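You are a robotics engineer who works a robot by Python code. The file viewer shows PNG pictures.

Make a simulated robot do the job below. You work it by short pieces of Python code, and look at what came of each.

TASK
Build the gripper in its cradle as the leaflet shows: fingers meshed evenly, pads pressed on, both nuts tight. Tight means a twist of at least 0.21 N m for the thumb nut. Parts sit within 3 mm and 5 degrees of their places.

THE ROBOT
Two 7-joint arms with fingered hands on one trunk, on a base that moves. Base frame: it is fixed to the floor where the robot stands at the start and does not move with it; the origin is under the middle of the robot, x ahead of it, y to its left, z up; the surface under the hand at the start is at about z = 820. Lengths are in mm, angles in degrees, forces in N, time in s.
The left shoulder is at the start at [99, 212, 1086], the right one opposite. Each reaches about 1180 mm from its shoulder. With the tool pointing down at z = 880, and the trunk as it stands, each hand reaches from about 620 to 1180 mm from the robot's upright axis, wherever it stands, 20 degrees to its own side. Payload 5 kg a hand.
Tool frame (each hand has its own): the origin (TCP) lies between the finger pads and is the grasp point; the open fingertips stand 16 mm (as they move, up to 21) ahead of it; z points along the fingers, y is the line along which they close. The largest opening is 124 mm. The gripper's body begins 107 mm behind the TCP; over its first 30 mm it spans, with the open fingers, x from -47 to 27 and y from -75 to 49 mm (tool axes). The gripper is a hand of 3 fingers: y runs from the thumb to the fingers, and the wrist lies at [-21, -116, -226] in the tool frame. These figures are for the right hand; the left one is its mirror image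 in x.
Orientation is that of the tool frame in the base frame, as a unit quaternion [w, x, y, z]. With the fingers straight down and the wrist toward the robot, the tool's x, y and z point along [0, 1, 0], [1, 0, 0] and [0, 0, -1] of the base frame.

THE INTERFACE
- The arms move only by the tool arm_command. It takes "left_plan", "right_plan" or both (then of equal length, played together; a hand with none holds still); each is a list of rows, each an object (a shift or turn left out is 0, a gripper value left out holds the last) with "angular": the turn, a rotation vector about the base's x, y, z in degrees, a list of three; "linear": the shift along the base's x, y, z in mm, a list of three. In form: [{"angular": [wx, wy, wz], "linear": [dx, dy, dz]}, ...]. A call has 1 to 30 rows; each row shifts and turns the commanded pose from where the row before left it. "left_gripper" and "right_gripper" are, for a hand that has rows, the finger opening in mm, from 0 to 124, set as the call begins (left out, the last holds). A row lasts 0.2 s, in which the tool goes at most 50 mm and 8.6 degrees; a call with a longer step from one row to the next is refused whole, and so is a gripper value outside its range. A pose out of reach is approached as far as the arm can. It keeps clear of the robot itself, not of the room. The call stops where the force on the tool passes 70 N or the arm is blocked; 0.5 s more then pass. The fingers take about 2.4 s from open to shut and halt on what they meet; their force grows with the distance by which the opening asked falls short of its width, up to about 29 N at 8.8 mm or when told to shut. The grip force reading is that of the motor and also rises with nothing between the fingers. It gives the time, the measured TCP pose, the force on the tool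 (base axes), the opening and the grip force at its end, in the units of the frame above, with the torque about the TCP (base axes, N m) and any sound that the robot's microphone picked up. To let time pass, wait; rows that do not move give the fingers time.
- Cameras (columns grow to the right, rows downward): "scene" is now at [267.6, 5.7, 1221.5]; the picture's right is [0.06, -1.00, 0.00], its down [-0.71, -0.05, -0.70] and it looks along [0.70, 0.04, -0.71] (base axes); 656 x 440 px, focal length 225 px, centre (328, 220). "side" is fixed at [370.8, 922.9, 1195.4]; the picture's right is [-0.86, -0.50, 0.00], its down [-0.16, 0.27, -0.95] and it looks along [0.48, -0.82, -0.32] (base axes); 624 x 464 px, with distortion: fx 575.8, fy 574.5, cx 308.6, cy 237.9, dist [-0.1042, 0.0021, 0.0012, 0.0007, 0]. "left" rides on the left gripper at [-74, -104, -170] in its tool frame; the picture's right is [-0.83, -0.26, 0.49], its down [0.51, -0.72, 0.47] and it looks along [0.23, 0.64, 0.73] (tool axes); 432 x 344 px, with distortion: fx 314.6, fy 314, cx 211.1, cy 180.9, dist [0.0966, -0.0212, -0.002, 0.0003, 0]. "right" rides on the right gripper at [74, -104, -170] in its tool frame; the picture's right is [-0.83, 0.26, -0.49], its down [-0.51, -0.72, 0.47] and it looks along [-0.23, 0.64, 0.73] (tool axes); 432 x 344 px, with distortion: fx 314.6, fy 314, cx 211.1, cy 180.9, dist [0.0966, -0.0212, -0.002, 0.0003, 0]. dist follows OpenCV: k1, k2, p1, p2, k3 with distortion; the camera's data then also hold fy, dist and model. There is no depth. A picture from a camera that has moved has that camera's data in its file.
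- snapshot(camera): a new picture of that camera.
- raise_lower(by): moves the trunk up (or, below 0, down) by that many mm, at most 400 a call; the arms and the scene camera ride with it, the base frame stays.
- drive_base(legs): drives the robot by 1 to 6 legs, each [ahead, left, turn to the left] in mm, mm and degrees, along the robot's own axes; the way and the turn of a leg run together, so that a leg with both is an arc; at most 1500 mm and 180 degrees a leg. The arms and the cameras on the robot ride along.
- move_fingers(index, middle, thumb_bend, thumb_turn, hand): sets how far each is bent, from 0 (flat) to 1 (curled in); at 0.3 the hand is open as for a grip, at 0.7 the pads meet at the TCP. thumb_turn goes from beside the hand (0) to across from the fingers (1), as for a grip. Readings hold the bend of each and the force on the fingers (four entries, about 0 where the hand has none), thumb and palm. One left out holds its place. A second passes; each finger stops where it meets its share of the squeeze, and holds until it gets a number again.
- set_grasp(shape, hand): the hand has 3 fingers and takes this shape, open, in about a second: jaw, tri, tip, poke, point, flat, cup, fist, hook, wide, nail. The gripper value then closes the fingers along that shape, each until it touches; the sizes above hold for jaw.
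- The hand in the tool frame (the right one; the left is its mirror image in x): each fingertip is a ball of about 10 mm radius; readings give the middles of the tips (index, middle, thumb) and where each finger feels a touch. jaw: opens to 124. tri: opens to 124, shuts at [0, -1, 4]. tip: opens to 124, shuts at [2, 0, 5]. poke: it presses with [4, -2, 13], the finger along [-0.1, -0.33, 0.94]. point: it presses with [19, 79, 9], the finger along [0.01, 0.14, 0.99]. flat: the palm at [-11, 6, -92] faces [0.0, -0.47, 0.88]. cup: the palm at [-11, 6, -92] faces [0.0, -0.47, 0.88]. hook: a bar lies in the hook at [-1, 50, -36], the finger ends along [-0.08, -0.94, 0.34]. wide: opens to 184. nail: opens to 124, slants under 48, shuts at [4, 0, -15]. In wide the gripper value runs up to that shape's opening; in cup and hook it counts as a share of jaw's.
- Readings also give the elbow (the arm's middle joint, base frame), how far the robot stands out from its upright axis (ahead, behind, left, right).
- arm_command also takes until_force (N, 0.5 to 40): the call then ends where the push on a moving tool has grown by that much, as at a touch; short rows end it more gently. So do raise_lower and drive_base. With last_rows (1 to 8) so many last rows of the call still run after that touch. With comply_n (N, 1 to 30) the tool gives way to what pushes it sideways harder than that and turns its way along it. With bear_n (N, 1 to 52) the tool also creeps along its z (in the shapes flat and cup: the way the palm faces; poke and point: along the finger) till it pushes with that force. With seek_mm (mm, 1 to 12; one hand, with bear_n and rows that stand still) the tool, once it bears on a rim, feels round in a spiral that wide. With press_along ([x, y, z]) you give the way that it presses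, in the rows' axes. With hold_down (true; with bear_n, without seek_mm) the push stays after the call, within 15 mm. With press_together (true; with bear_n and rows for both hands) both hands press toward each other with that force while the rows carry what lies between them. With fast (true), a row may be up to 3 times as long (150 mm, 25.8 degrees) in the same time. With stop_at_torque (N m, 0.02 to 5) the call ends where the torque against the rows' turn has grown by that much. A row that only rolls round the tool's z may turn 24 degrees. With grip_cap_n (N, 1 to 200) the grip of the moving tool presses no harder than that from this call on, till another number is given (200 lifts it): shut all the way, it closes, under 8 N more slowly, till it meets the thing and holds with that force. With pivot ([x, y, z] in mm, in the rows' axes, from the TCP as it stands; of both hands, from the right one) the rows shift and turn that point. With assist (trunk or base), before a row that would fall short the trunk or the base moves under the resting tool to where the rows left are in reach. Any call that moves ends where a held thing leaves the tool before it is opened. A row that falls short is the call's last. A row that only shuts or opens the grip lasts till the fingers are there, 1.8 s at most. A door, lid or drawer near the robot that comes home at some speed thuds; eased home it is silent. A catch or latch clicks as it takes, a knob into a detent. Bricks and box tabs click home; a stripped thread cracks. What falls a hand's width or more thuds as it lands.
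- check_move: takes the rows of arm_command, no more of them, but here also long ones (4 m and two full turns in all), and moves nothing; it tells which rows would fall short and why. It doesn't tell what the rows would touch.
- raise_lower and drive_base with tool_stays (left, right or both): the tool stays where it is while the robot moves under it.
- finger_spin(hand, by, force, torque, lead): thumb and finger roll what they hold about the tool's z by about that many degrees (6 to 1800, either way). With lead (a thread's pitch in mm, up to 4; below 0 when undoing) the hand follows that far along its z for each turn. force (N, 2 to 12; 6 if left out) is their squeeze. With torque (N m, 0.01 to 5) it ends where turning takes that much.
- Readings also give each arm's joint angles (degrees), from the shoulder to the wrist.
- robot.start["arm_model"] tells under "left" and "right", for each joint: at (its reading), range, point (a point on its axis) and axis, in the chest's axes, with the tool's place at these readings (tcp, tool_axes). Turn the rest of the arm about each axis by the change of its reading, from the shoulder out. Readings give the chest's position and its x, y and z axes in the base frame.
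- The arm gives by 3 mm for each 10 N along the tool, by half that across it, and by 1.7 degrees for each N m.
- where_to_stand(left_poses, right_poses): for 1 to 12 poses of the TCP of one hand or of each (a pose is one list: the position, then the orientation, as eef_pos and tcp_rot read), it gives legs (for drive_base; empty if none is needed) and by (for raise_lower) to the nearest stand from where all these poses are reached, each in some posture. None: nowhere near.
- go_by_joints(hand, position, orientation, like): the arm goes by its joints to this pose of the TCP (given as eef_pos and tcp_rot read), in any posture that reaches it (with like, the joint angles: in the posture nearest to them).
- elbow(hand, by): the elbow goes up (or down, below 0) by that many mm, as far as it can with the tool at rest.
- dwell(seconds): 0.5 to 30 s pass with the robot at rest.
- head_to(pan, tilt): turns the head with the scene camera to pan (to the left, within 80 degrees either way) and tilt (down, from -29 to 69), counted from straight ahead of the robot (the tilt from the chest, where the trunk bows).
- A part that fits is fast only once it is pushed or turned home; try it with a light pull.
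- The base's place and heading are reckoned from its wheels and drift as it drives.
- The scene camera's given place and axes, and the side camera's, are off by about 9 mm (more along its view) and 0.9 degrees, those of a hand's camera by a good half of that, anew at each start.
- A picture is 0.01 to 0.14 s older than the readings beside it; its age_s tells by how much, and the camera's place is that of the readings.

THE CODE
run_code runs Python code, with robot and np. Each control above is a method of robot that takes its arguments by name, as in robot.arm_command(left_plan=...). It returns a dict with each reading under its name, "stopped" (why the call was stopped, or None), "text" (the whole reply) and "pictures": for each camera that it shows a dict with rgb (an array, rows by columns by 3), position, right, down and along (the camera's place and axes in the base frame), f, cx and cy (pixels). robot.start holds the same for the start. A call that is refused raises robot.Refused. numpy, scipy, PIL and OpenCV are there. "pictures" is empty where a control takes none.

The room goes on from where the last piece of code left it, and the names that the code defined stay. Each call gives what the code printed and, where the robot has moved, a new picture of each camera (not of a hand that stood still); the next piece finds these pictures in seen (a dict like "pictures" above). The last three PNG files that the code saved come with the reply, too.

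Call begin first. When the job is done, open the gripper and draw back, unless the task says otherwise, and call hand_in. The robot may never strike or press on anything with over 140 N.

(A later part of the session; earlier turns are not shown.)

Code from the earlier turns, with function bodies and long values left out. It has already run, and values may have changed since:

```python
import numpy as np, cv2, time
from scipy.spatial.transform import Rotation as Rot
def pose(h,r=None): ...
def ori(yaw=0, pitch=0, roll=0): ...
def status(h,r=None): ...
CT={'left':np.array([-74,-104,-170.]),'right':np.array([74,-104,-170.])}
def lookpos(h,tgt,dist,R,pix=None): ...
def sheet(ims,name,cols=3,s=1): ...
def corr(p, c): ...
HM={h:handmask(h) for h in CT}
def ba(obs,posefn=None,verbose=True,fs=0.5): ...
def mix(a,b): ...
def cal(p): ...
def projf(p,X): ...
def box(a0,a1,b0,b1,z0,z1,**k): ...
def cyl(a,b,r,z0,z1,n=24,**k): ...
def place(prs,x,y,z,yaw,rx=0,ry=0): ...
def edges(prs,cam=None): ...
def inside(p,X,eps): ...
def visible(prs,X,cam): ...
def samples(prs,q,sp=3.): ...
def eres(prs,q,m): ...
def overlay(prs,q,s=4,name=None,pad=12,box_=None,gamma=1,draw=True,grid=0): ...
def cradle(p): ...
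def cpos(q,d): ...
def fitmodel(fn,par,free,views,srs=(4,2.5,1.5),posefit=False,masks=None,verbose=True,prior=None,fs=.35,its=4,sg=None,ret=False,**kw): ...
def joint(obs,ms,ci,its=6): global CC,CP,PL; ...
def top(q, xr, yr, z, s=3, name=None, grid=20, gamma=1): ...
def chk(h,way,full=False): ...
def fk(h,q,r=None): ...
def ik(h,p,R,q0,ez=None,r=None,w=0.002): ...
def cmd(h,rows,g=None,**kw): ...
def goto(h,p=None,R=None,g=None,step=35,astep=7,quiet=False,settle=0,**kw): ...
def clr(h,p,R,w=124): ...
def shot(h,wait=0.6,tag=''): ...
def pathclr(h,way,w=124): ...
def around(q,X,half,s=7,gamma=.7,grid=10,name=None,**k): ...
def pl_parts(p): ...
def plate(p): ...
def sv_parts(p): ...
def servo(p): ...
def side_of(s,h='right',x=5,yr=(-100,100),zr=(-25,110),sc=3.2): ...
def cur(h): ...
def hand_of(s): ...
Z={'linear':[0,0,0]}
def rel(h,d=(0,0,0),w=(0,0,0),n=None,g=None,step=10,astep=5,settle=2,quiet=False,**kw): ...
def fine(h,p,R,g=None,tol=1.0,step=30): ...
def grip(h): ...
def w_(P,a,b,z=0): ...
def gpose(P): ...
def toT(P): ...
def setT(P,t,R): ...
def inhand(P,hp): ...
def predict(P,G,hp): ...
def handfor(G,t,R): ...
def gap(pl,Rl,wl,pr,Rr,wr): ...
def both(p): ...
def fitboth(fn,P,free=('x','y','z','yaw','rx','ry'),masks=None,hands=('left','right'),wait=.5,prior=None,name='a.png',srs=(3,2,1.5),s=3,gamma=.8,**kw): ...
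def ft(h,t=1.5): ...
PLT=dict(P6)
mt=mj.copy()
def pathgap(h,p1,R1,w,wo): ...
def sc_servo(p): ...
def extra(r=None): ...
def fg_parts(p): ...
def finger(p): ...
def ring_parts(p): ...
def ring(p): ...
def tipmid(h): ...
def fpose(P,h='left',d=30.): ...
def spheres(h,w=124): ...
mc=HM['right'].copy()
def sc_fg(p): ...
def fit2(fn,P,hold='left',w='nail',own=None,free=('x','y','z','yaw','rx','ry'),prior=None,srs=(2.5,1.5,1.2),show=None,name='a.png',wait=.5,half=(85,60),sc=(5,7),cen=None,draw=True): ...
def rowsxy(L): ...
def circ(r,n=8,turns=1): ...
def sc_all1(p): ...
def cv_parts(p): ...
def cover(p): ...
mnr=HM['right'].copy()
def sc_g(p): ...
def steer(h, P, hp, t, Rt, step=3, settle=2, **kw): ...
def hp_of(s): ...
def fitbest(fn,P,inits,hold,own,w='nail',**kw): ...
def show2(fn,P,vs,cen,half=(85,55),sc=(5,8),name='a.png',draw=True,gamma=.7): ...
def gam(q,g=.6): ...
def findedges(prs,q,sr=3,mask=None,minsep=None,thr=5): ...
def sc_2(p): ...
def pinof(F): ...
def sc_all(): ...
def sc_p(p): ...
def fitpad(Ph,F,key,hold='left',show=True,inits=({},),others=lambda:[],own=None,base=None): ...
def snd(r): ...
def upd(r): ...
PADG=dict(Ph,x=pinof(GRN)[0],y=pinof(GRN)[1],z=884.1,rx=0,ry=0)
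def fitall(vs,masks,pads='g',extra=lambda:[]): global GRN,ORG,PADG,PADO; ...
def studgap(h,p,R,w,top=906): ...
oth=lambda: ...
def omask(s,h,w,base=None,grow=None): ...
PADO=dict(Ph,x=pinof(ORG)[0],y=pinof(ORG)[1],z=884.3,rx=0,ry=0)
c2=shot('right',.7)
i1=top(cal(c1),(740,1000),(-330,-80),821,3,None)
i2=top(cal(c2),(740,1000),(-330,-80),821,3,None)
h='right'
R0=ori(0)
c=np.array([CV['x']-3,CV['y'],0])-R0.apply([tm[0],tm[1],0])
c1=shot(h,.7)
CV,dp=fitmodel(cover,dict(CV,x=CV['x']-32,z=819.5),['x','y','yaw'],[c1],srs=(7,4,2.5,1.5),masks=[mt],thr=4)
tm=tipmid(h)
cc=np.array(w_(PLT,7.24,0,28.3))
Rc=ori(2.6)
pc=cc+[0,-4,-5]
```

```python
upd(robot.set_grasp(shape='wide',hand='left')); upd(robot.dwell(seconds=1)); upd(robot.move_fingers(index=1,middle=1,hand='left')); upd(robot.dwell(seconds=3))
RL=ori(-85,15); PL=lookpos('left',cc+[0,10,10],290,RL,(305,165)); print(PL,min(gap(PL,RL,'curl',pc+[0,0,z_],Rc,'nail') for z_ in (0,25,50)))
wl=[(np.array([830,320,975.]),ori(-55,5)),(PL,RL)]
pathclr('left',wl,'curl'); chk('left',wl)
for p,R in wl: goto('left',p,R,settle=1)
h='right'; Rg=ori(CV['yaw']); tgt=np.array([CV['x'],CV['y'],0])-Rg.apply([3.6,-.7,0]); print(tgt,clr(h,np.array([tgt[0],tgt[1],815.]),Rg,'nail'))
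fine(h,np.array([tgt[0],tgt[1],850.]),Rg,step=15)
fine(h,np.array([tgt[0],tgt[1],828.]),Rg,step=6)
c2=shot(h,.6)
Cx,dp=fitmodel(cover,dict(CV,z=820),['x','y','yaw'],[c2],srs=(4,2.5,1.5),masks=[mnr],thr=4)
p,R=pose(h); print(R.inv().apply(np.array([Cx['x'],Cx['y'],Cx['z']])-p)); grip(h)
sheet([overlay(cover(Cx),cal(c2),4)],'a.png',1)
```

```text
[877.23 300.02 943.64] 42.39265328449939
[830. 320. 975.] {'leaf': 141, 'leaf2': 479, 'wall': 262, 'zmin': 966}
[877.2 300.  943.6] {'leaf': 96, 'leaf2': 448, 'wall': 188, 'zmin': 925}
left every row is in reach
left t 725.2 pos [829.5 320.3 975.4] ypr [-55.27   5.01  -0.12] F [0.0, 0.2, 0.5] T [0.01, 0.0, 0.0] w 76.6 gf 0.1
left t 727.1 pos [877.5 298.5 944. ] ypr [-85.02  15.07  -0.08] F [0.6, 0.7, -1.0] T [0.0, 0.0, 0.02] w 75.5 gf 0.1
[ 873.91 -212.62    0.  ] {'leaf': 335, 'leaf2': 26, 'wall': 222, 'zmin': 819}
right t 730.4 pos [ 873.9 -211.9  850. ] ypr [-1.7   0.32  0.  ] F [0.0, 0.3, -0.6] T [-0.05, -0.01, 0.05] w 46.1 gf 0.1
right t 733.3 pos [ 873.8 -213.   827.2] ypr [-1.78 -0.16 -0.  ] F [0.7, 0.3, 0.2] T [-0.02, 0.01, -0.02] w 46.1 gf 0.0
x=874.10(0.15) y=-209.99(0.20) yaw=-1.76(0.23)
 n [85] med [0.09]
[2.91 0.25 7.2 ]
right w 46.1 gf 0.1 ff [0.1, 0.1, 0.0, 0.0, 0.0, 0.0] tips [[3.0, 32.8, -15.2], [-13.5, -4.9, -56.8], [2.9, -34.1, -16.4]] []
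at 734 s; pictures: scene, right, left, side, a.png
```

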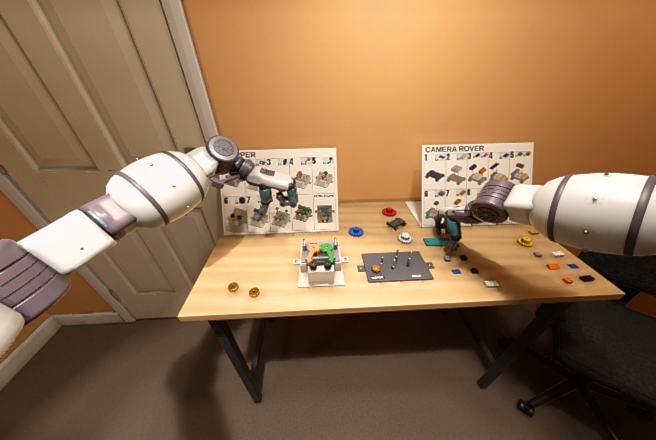

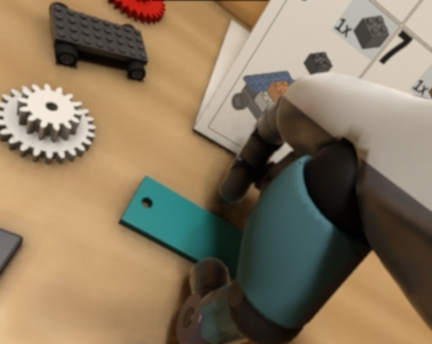

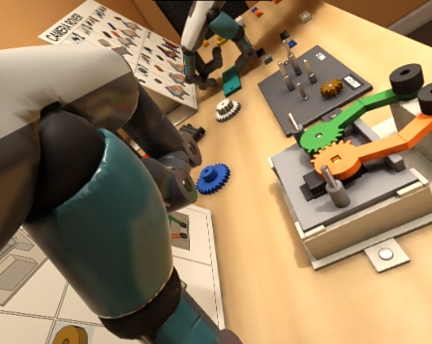

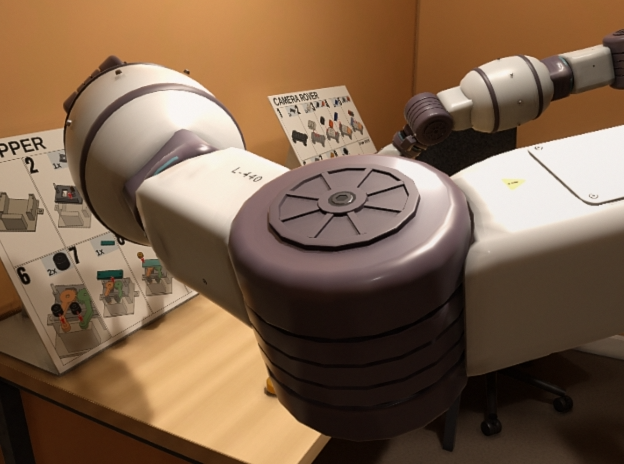

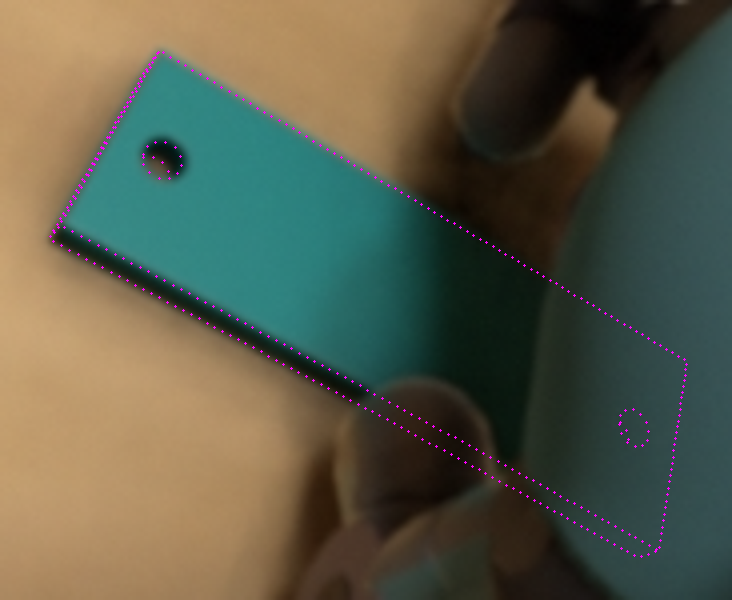

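```python
rel(h,(0.6,0,-8),step=3,settle=2,until_force=5)
cmd(h,[Z]*8,bear_n=3); status(h); grip(h)
cmd(h,[Z]*10,g=0,grip_cap_n=5,bear_n=3); status(h); grip(h)
cmd(h,[Z]*4,g=0,grip_cap_n=7,bear_n=3); status(h); grip(h)
rel(h,(0,0,16),step=4); grip(h)
c3=shot(h,.5); p,R=pose(h)
Cx,dp=fitmodel(cover,dict(Cx,z=p[2]+4.5,rx=0,ry=0),['x','y','z','yaw','rx','ry'],[c3],srs=(4,2.5,1.5),masks=[mnr],thr=3,prior=dict(x=1.5,y=1.5,z=1.5,yaw=2,rx=3,ry=3))
Gc=inhand(Cx,hp_of(c3)); print(Gc[0])
l1=shot('left',0); u=projf(cal(l1),np.array([Cx['x'],Cx['y'],Cx['z']]))
sheet([overlay(cover(Cx),cal(c3),4),overlay(cover(Cx),cal(l1),10,box_=(u[0]-40,u[1]-40,u[0]+40,u[1]+40))],'a.png',2)
```

```text
right t 735.2 pos [ 874.7 -212.6  818. ] ypr [-1.62 -0.24  0.08] F [0.9, 0.2, 0.4] T [-0.02, -0.01, -0.02] w 46.1 gf 0.1
right t 737.1 pos [ 875.  -213.2  815.4] ypr [-1.78  0.16  0.16] F [2.4, -0.7, 3.6] T [0.01, -0.1, -0.03] w 45.8 gf 0.1
right w 45.8 gf 0.1 ff [3.6, 0.0, 0.0, 0.0, 0.0, 0.0] tips [[3.0, 32.8, -15.2], [-13.5, -4.9, -56.8], [2.9, -34.1, -16.4]] ['right_touch: [[7.9, 27.8, -3.6], -, -]']
right t 740.1 pos [ 874.1 -214.   817.1] ypr [-1.7  -0.16 -0.  ] F [-1.3, 1.1, 3.4] T [0.0, -0.01, -0.02] w 30.6 gf 5.3
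right w 30.6 gf 5.3 ff [6.8, 0.1, 0.0, 0.1, 6.3, 0.0] tips [[4.8, 24.7, -14.8], [-12.7, -4.4, -68.8], [2.5, -26.0, -16.8]] ['right_touch: [[4.7, 18.2, -9.9], -, [1.7, -17.8, -11.4]]']
right t 741.1 pos [ 874.1 -214.2  817.3] ypr [-1.78 -0.16 -0.  ] F [0.8, -0.1, 2.0] T [0.01, 0.0, -0.04] w 29.7 gf 7.0
right w 29.7 gf 7.0 ff [7.1, 0.1, 0.0, 0.1, 6.0, 0.0] tips [[4.7, 23.8, -14.6], [-13.1, -2.8, -70.9], [3.4, -26.2, -15.7]] ['right_touch: [[5.0, 18.0, -10.7], -, [1.9, -17.5, -11.5]]']
right t 742.5 pos [ 874.2 -213.5  831.3] ypr [-1.78 -0.16 -0.  ] F [-0.6, 0.3, -0.5] T [-0.03, 0.02, 0.01] w 29.2 gf 7.1
right w 29.2 gf 7.1 ff [5.2, 0.1, 0.1, 0.0, 5.5, 0.0] tips [[4.7, 23.7, -14.0], [-13.1, -2.8, -70.9], [3.1, -26.7, -15.8]] ['right_touch: [[1.6, 17.1, -10.2], -, [-1.3, -18.3, -6.6]]']
x=872.83(0.70) y=-209.79(0.39) z=836.98(1.10) yaw=0.33(0.93) rx=0.74(1.61) ry=-1.20(0.82)
 n [80] med [0.16]
[ 3.89 -1.54 -6.  ]
at 743 s; pictures: scene, right, side, a.png
```

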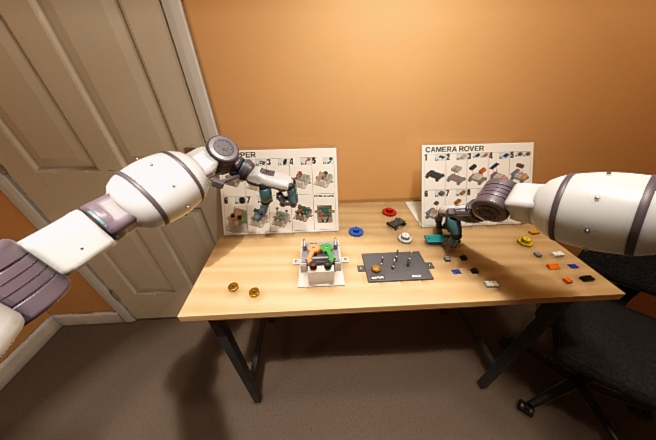

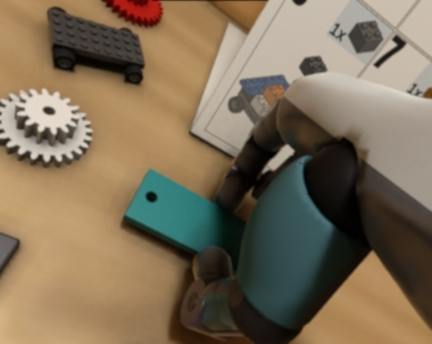

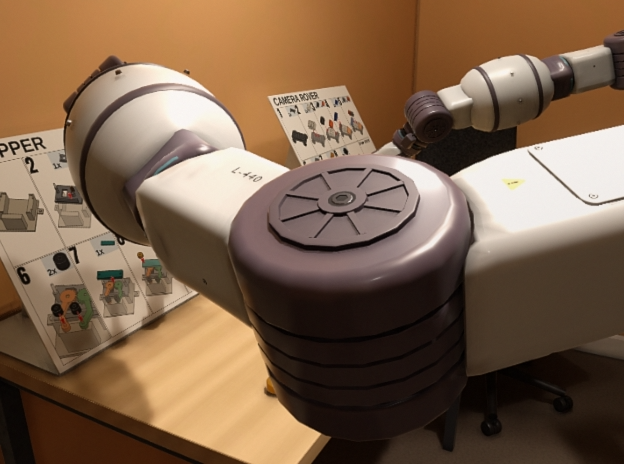

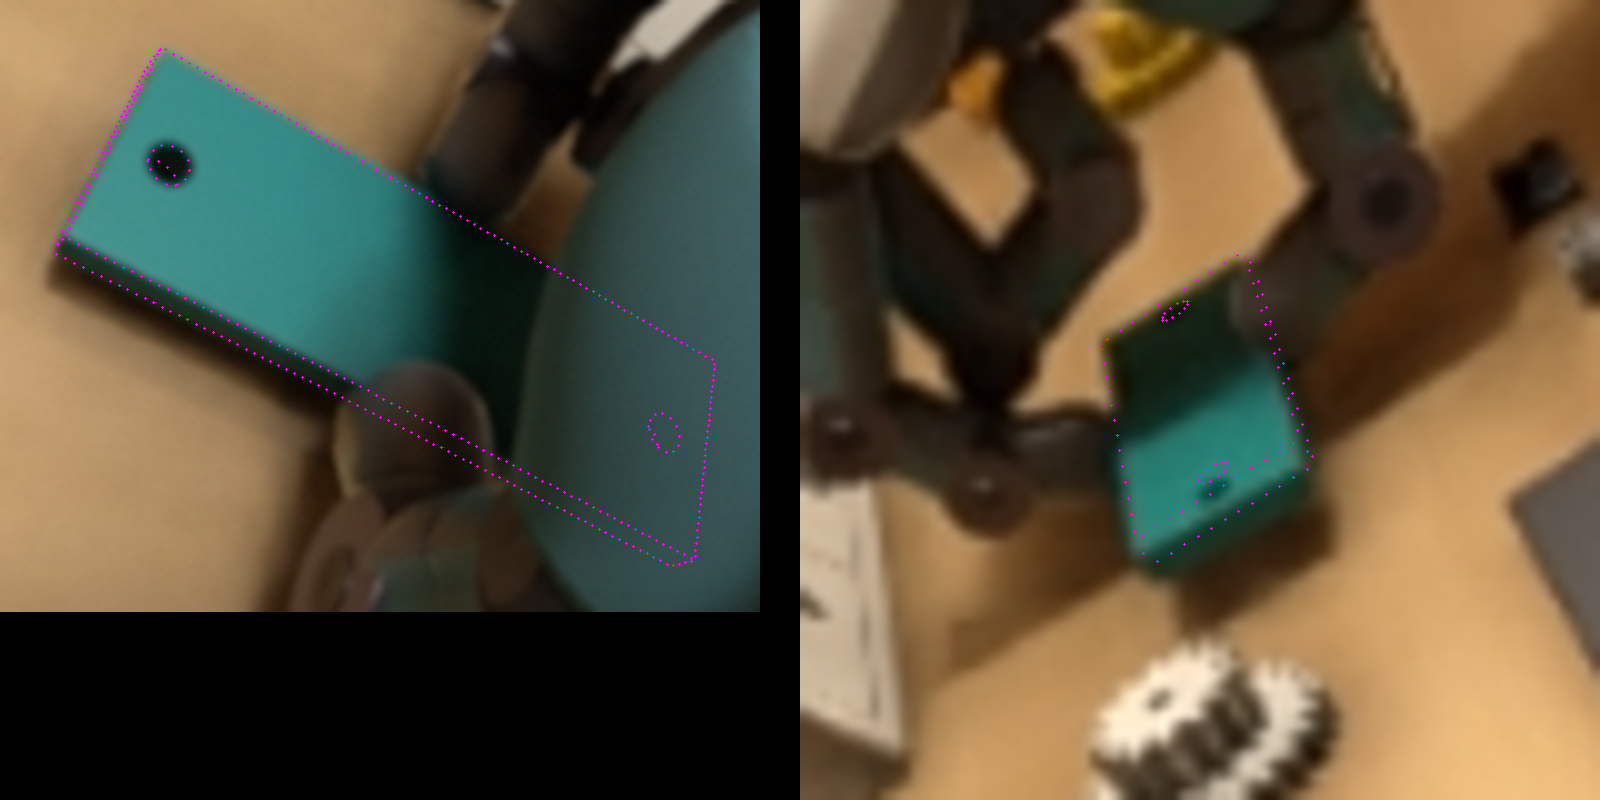

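```python
for k in range(3):
    upd(robot.dwell(seconds=1.5)); grip(h)
c4=shot(h,0); l2=shot('left',0)
Cx,dp=fitmodel(cover,Cx,['x','y','z','yaw','rx','ry'],[c4,l2],srs=(3,2,1.5),masks=[mnr,omask(l2,'right','nail',HM['left'])],thr=3,posefit=True,prior=dict(x=1.5,y=1.5,z=1.5,yaw=2,rx=3,ry=3))
c4['dp'],l2['dp']=dp
Gc=inhand(Cx,hp_of(c4)); print(Gc[0])
u=projf(cal(l2),np.array([Cx['x'],Cx['y'],Cx['z']]))
sheet([overlay(cover(Cx),cal(c4),4),overlay(cover(Cx),cal(l2),10,box_=(u[0]-40,u[1]-40,u[0]+40,u[1]+40),gamma=.6)],'a.png',2)
print(np.abs(c4['rgb'].astype(int)-c3['rgb'])[165:260,120:200].mean())
```

```text
right w 29.2 gf 7.0 ff [5.2, 0.0, 0.0, 0.1, 5.5, 0.0] tips [[4.7, 23.7, -14.0], [-13.1, -2.8, -70.9], [3.1, -26.7, -15.8]] ['right_touch: [[2.4, 17.2, -11.0], -, [-1.9, -18.6, -7.1]]']
right w 29.2 gf 7.4 ff [5.2, 0.1, 0.0, 0.0, 5.5, 0.0] tips [[4.7, 23.7, -14.0], [-13.1, -2.8, -70.9], [3.1, -26.7, -15.8]] ['right_touch: [[1.7, 16.8, -9.9], -, [-0.9, -19.7, -6.4]]']
right w 29.2 gf 7.1 ff [5.2, 0.1, 0.0, 0.0, 5.5, 0.0] tips [[4.7, 23.7, -14.0], [-13.1, -2.8, -70.9], [3.1, -26.7, -15.8]] ['right_touch: [[1.8, 16.8, -9.9], -, [-1.2, -18.5, -6.8]]']
x=872.41(0.71) y=-209.53(0.59) z=837.73(0.89) yaw=0.69(0.55) rx=1.28(0.88) ry=-0.53(0.65)
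 n [79, 18] med [0.12 0.47]
[ 4.08 -2.09 -6.82]
3.602543859649123
at 747 s; pictures: scene, side, a.png
```

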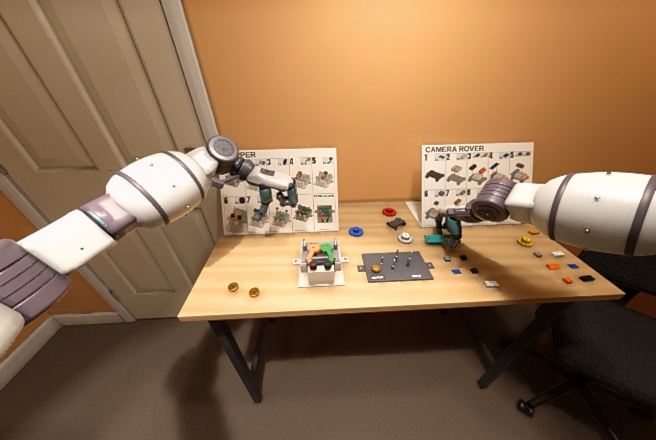

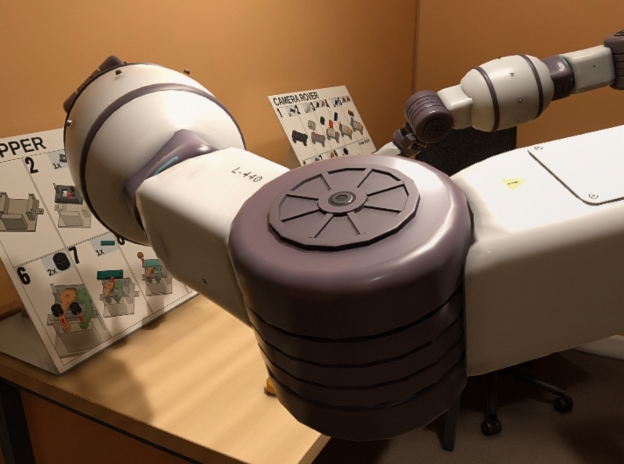

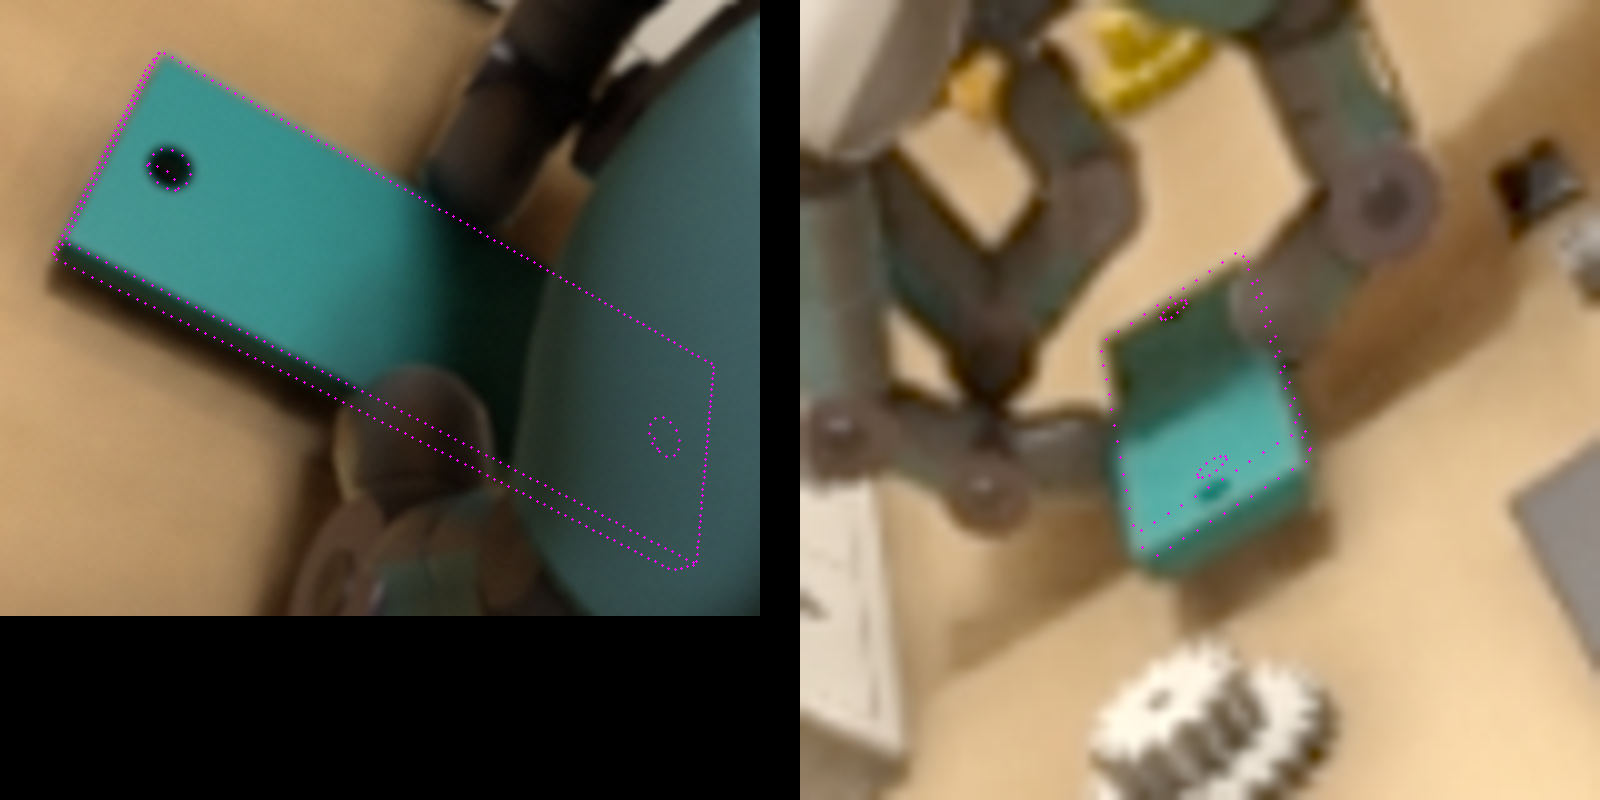

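```python
rel(h,(-15,0,60),step=8,settle=0); grip(h)
Rh=ori(0.6); ph=cc+[0,0,21+16]-Rh.apply([4,-1.5,-5.5]); print(ph, pathgap(h,ph+[0,0,5],Rh,'nail','curl'))
goto(h,np.array([850,-190,925.]),ori(-1),step=10)
goto(h,np.array([820,60,925.]),Rh,step=16); grip(h)
goto(h,ph,Rh,step=12,settle=2); grip(h)
def sc_fixed(): return sc_all()+ring(PADG)+ring(PADO)
def sc_c(p): return sc_fixed()+cover(p)
def holes(C): return [np.array(w_(C,0,s*C['hb'],0)) for s in(1,-1)]
def studtop(): return [np.array(w_(PLT,PLT['sa'],s*PLT['sb'],PLT['sz'])) for s in(1,-1)]
def rep(C):
    for a_,b_ in zip(holes(C),studtop()): print('   hole-stud',(a_-b_).round(2))
Cx=predict(Cx,Gc,pose(h))
Cx,vs=fitbest(sc_c,Cx,[{},dict(rx=-3,z=Cx['z']-1.5),dict(rx=-6,z=Cx['z']-1.5)],'right',mnr); rep(Cx)
show2(sc_c,Cx,vs,cc+[0,0,25],half=(100,90),sc=(4,5),name='a.png'); show2(sc_c,Cx,vs,cc+[0,0,25],half=(100,90),sc=(4,5),name='b.png',draw=False)
```

```text
right t 749.5 pos [ 860.1 -213.2  888.2] ypr [-1.78 -0.16 -0.  ] F [-0.6, 0.2, -0.4] T [0.01, -0.05, 0.01] w 29.2 gf 7.0
right w 29.2 gf 7.0 ff [5.1, 0.0, 0.1, 0.1, 5.4, 0.0] tips [[4.7, 23.7, -14.0], [-13.1, -2.8, -70.9], [3.1, -26.7, -15.8]] ['right_touch: [[2.9, 17.8, -9.5], -, [-0.9, -19.2, -7.4]]']
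[800.73 201.59 916.51] 42.71943808708879
right t 751.0 pos [ 848.9 -190.1  928.1] ypr [-1.3  -0.08  0.08] F [0.3, 0.8, 0.3] T [-0.01, 0.0, 0.01] w 29.2 gf 7.2
right t 754.8 pos [821.4  59.1 923.8] ypr [0.65 0.24 0.08] F [0.4, -0.9, -0.3] T [0.0, -0.01, 0.01] w 28.9 gf 6.9
right w 28.9 gf 6.9 ff [5.2, 0.0, 0.0, 0.0, 5.5, 0.0] tips [[4.2, 24.1, -15.5], [-13.1, -2.8, -70.9], [3.3, -27.0, -16.0]] ['right_touch: [[2.1, 17.3, -9.5], -, [-0.2, -18.4, -6.0]]']
right t 758.1 pos [798.8 202.1 918.9] ypr [ 0.65 -0.25 -0.4 ] F [0.1, -0.1, -0.4] T [-0.03, -0.02, -0.01] w 29.0 gf 7.5
right w 29.0 gf 7.5 ff [6.4, 0.0, 0.0, 0.0, 6.7, 0.0] tips [[4.2, 24.1, -15.5], [-13.1, -2.8, -70.9], [2.8, -26.6, -15.6]] ['right_touch: [[0.4, 17.6, -8.5], -, [-1.3, -19.2, -6.3]]']
779 {'x': 796.55, 'y': 207.04, 'z': 924.72, 'yaw': 3.93, 'rx': 0.6, 'ry': -0.74}
799 {'x': 797.72, 'y': 206.19, 'z': 924.11, 'yaw': 2.4, 'rx': -3.96, 'ry': -2.16}
731 {'x': 798.03, 'y': 206.08, 'z': 923.86, 'yaw': 3.65, 'rx': -5.7, 'ry': -6.12}
   hole-stud [-1.17  1.06 14.76]
   hole-stud [-1.76  0.18 21.3 ]
at 759 s; pictures: scene, right, side, a.png, b.png
```

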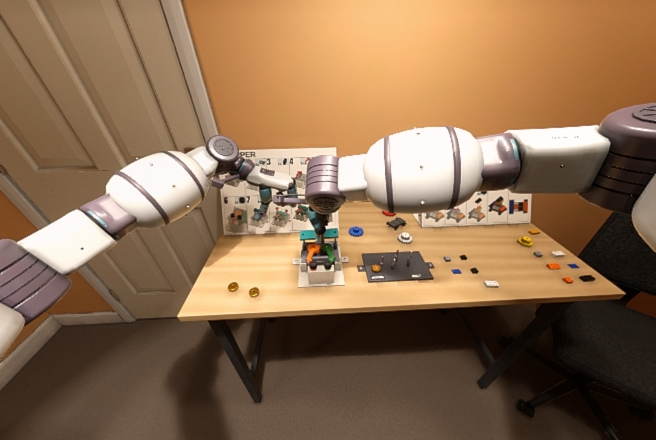

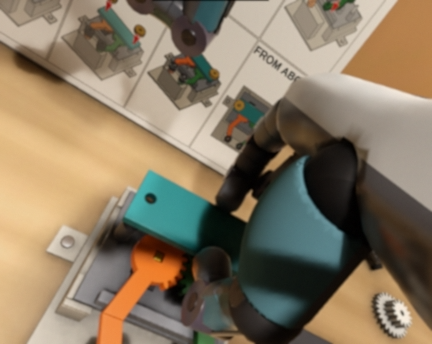

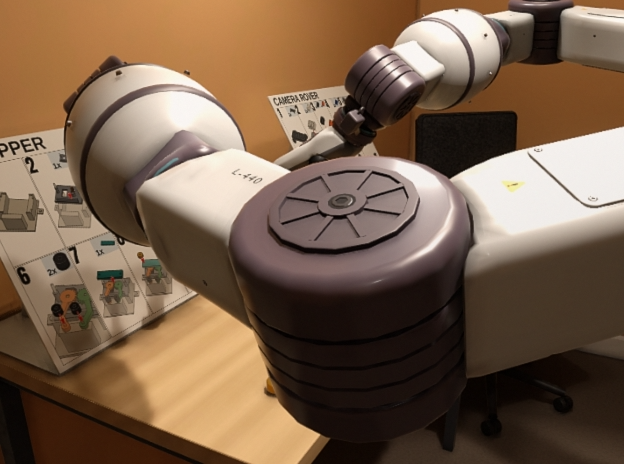

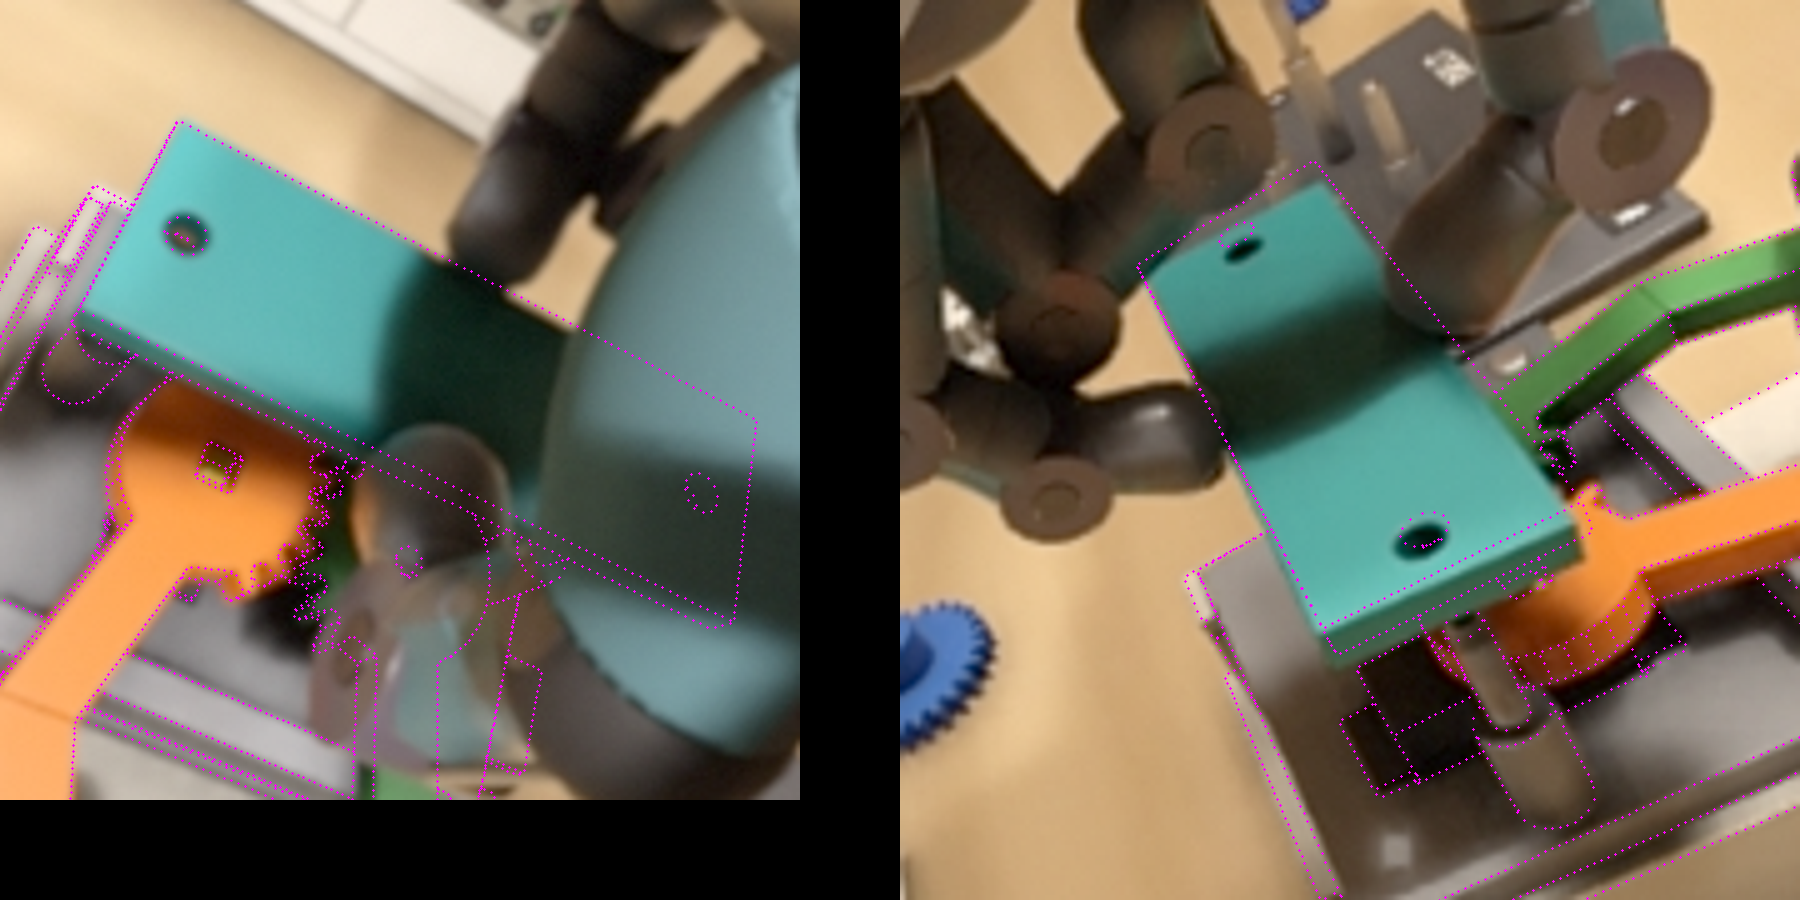

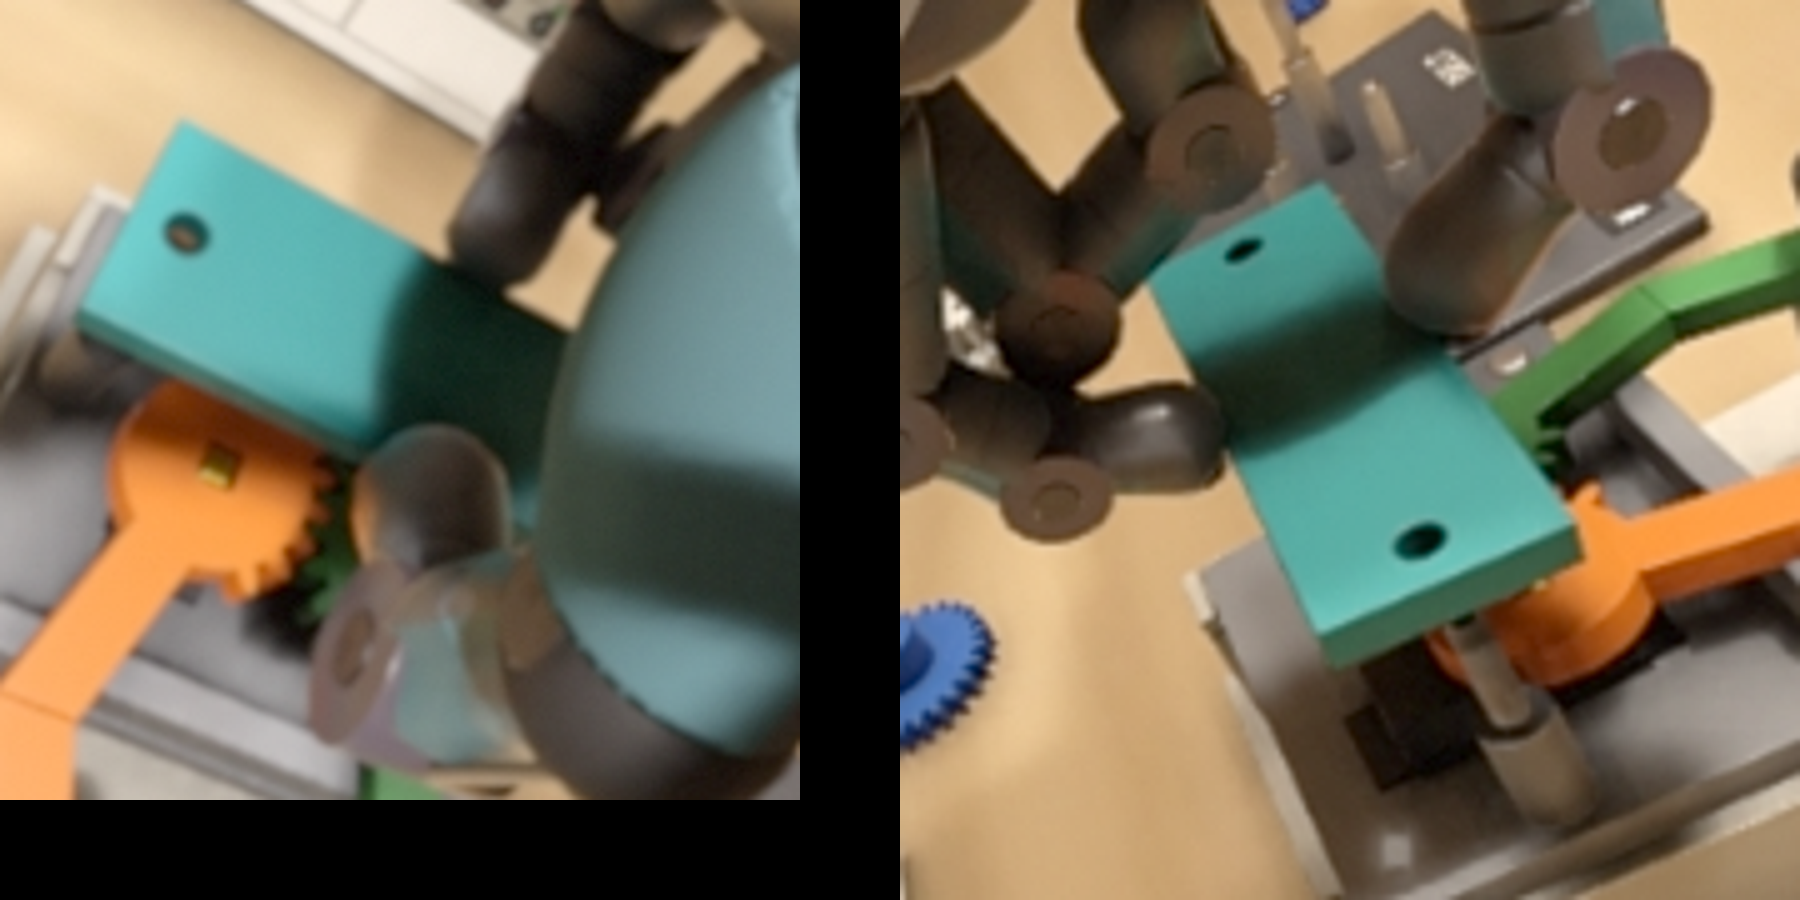

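```python
def refit(fn,P,inits,vs,masks,free=('x','y','z','yaw','rx','ry'),srs=(3,2,1.2),prior=None):
    for q in vs: q.pop('dp',None)
    out=[]
    for d in inits:
        Q=dict(P); Q.update({k:Q[k]+v for k,v in d.items()})
        for it in range(2):
            Q,dp=fitmodel(fn,Q,list(free),list(vs),srs=srs if it==0 else srs[1:],masks=masks,posefit=True,thr=3,prior=prior or dict(x=2,y=2,z=3,yaw=2,rx=4,ry=4),verbose=False)
        n=0
        for q,dd,m in zip(vs,dp,masks):
            qq=corr(cal(q),dd); e=findedges(fn(Q),qq,1.2,m,thr=5); n+=(np.abs(eres(fn(Q),qq,e))<.5).sum()
        print(n,{k:round(float(Q[k]),2) for k in free}); out.append((n,Q,dp))
    n,Q,dp=max(out,key=lambda o:o[0])
    for q,d in zip(vs,dp): q['dp']=d
    return Q
mb=omask(vs[1],'right','nail',HM['left'])
Cx=refit(sc_c,Cx,[dict(z=-2.5,rx=2),dict(z=-3,rx=2,ry=1,x=1.5),dict(z=-2,rx=1.5,ry=2,x=1)],vs,[mnr,mb]); rep(Cx)
show2(sc_c,Cx,vs,cc+[0,0,25],half=(100,90),sc=(4,5),name='a.png')
```

```text
825 {'x': 798.81, 'y': 206.03, 'z': 921.46, 'yaw': 1.81, 'rx': -3.09, 'ry': -4.22}
825 {'x': 798.81, 'y': 206.03, 'z': 921.46, 'yaw': 1.81, 'rx': -3.09, 'ry': -4.22}
825 {'x': 798.81, 'y': 206.03, 'z': 921.46, 'yaw': 1.81, 'rx': -3.09, 'ry': -4.22}
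   hole-stud [ 0.48  0.95 12.84]
   hole-stud [-1.22 -0.05 17.93]
at 759 s; pictures: a.png
```

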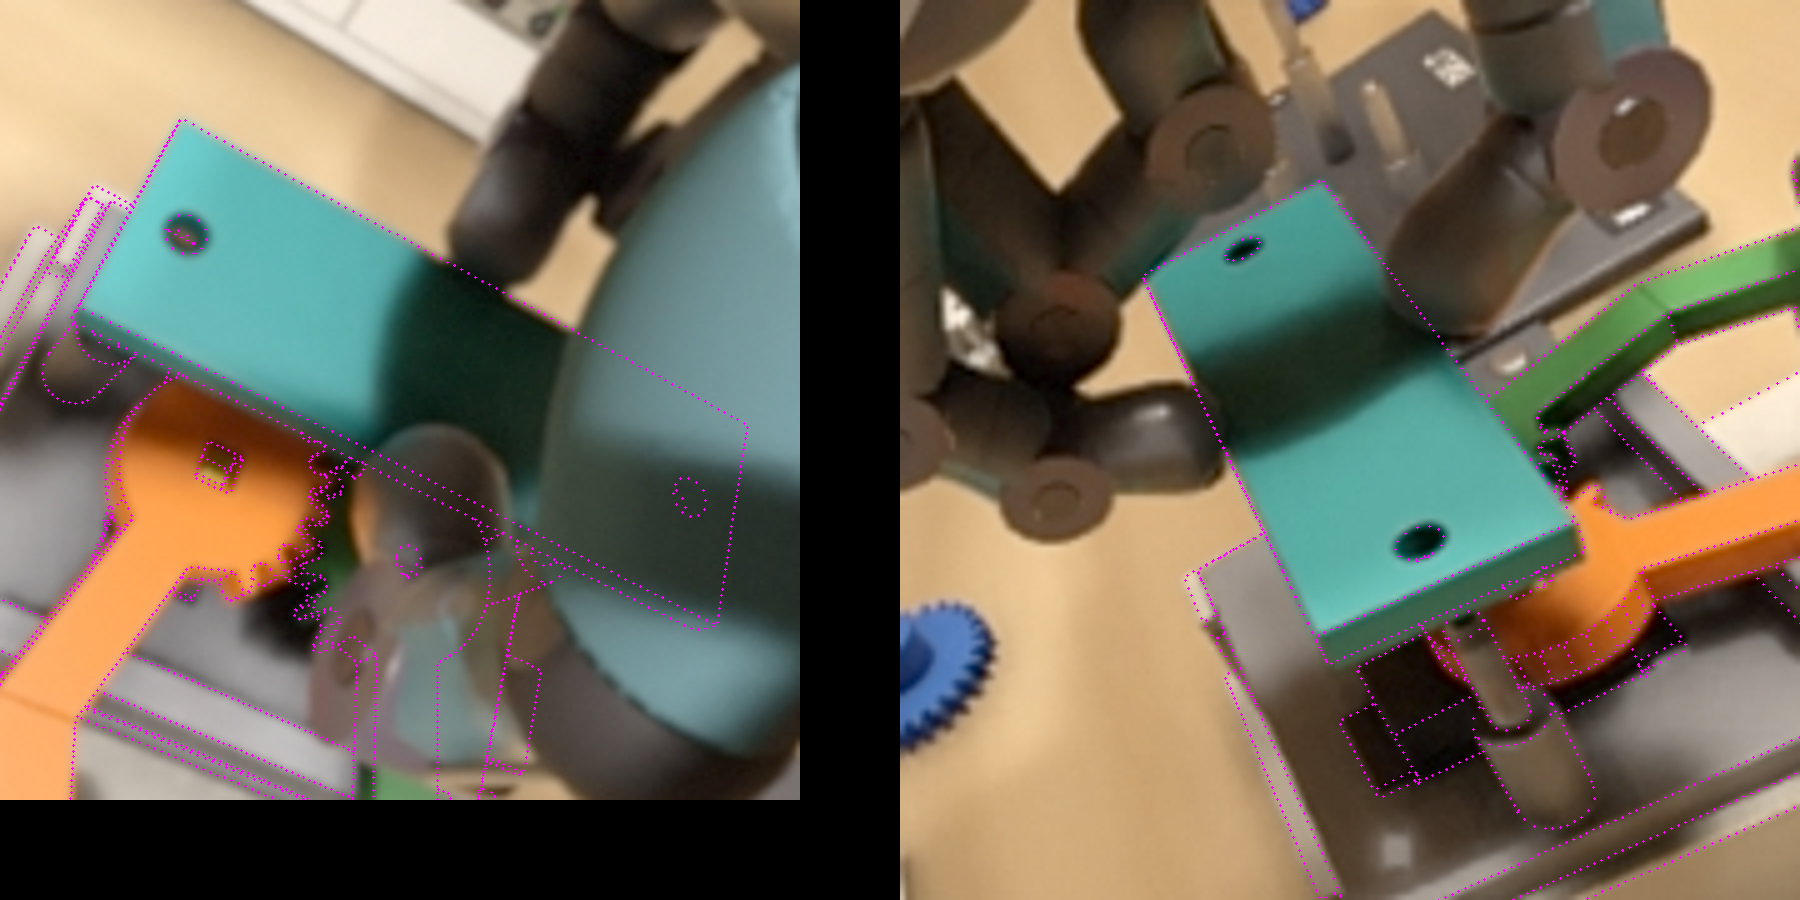

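```python
Rp_=Rot.from_euler('z',PLT['yaw'],degrees=True); ct=np.mean(studtop(),axis=0); print(ct)
hp=hp_of(vs[0]); Gc=inhand(Cx,hp); print(Gc[0])
Cx=steer(h,Cx,hp,ct+[0,0,3.5],Rp_,step=2.5,settle=3,until_force=4); grip(h)
def look_c(Cx,inits=({},dict(z=-1.2,rx=-1),dict(z=1,rx=1)),show=True):
    a=shot('right',.5); b=shot('left',0); mb=omask(b,'right','nail',HM['left'])
    Cx=refit(sc_c,Cx,inits,(a,b),[mnr,mb]); rep(Cx)
    if show: show2(sc_c,Cx,(a,b),[Cx['x'],Cx['y'],Cx['z']],half=(100,90),sc=(4,5),name='a.png'); show2(sc_c,Cx,(a,b),[Cx['x'],Cx['y'],Cx['z']],half=(100,90),sc=(4,5),name='b.png',draw=False)
    return Cx,hp_of(a)
Cx,hp=look_c(Cx)
```

```text
[799.19 205.58 906.08]
[ 3.09 -0.3  -4.05]
right t 760.3 pos [799.9 202.3 903.1] ypr [ 1.9  -4.49  3.  ] F [0.1, -0.4, -0.1] T [0.0, 0.0, 0.01] w 29.0 gf 6.9
right w 29.0 gf 6.9 ff [6.4, 0.0, 0.1, 0.1, 6.7, 0.0] tips [[4.2, 24.1, -15.5], [-13.1, -2.8, -70.9], [2.8, -26.6, -15.6]] ['right_touch: [[-0.4, 17.1, -9.4], -, [-0.6, -19.2, -5.6]]']
883 {'x': 799.24, 'y': 205.44, 'z': 908.26, 'yaw': 2.88, 'rx': 0.36, 'ry': 0.65}
882 {'x': 799.24, 'y': 205.45, 'z': 908.25, 'yaw': 2.89, 'rx': 0.35, 'ry': 0.71}
883 {'x': 799.24, 'y': 205.44, 'z': 908.26, 'yaw': 2.88, 'rx': 0.36, 'ry': 0.65}
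   hole-stud [-0.16  0.39  2.48]
   hole-stud [ 0.28 -0.67  1.89]
at 761 s; pictures: scene, right, side, a.png, b.png
```

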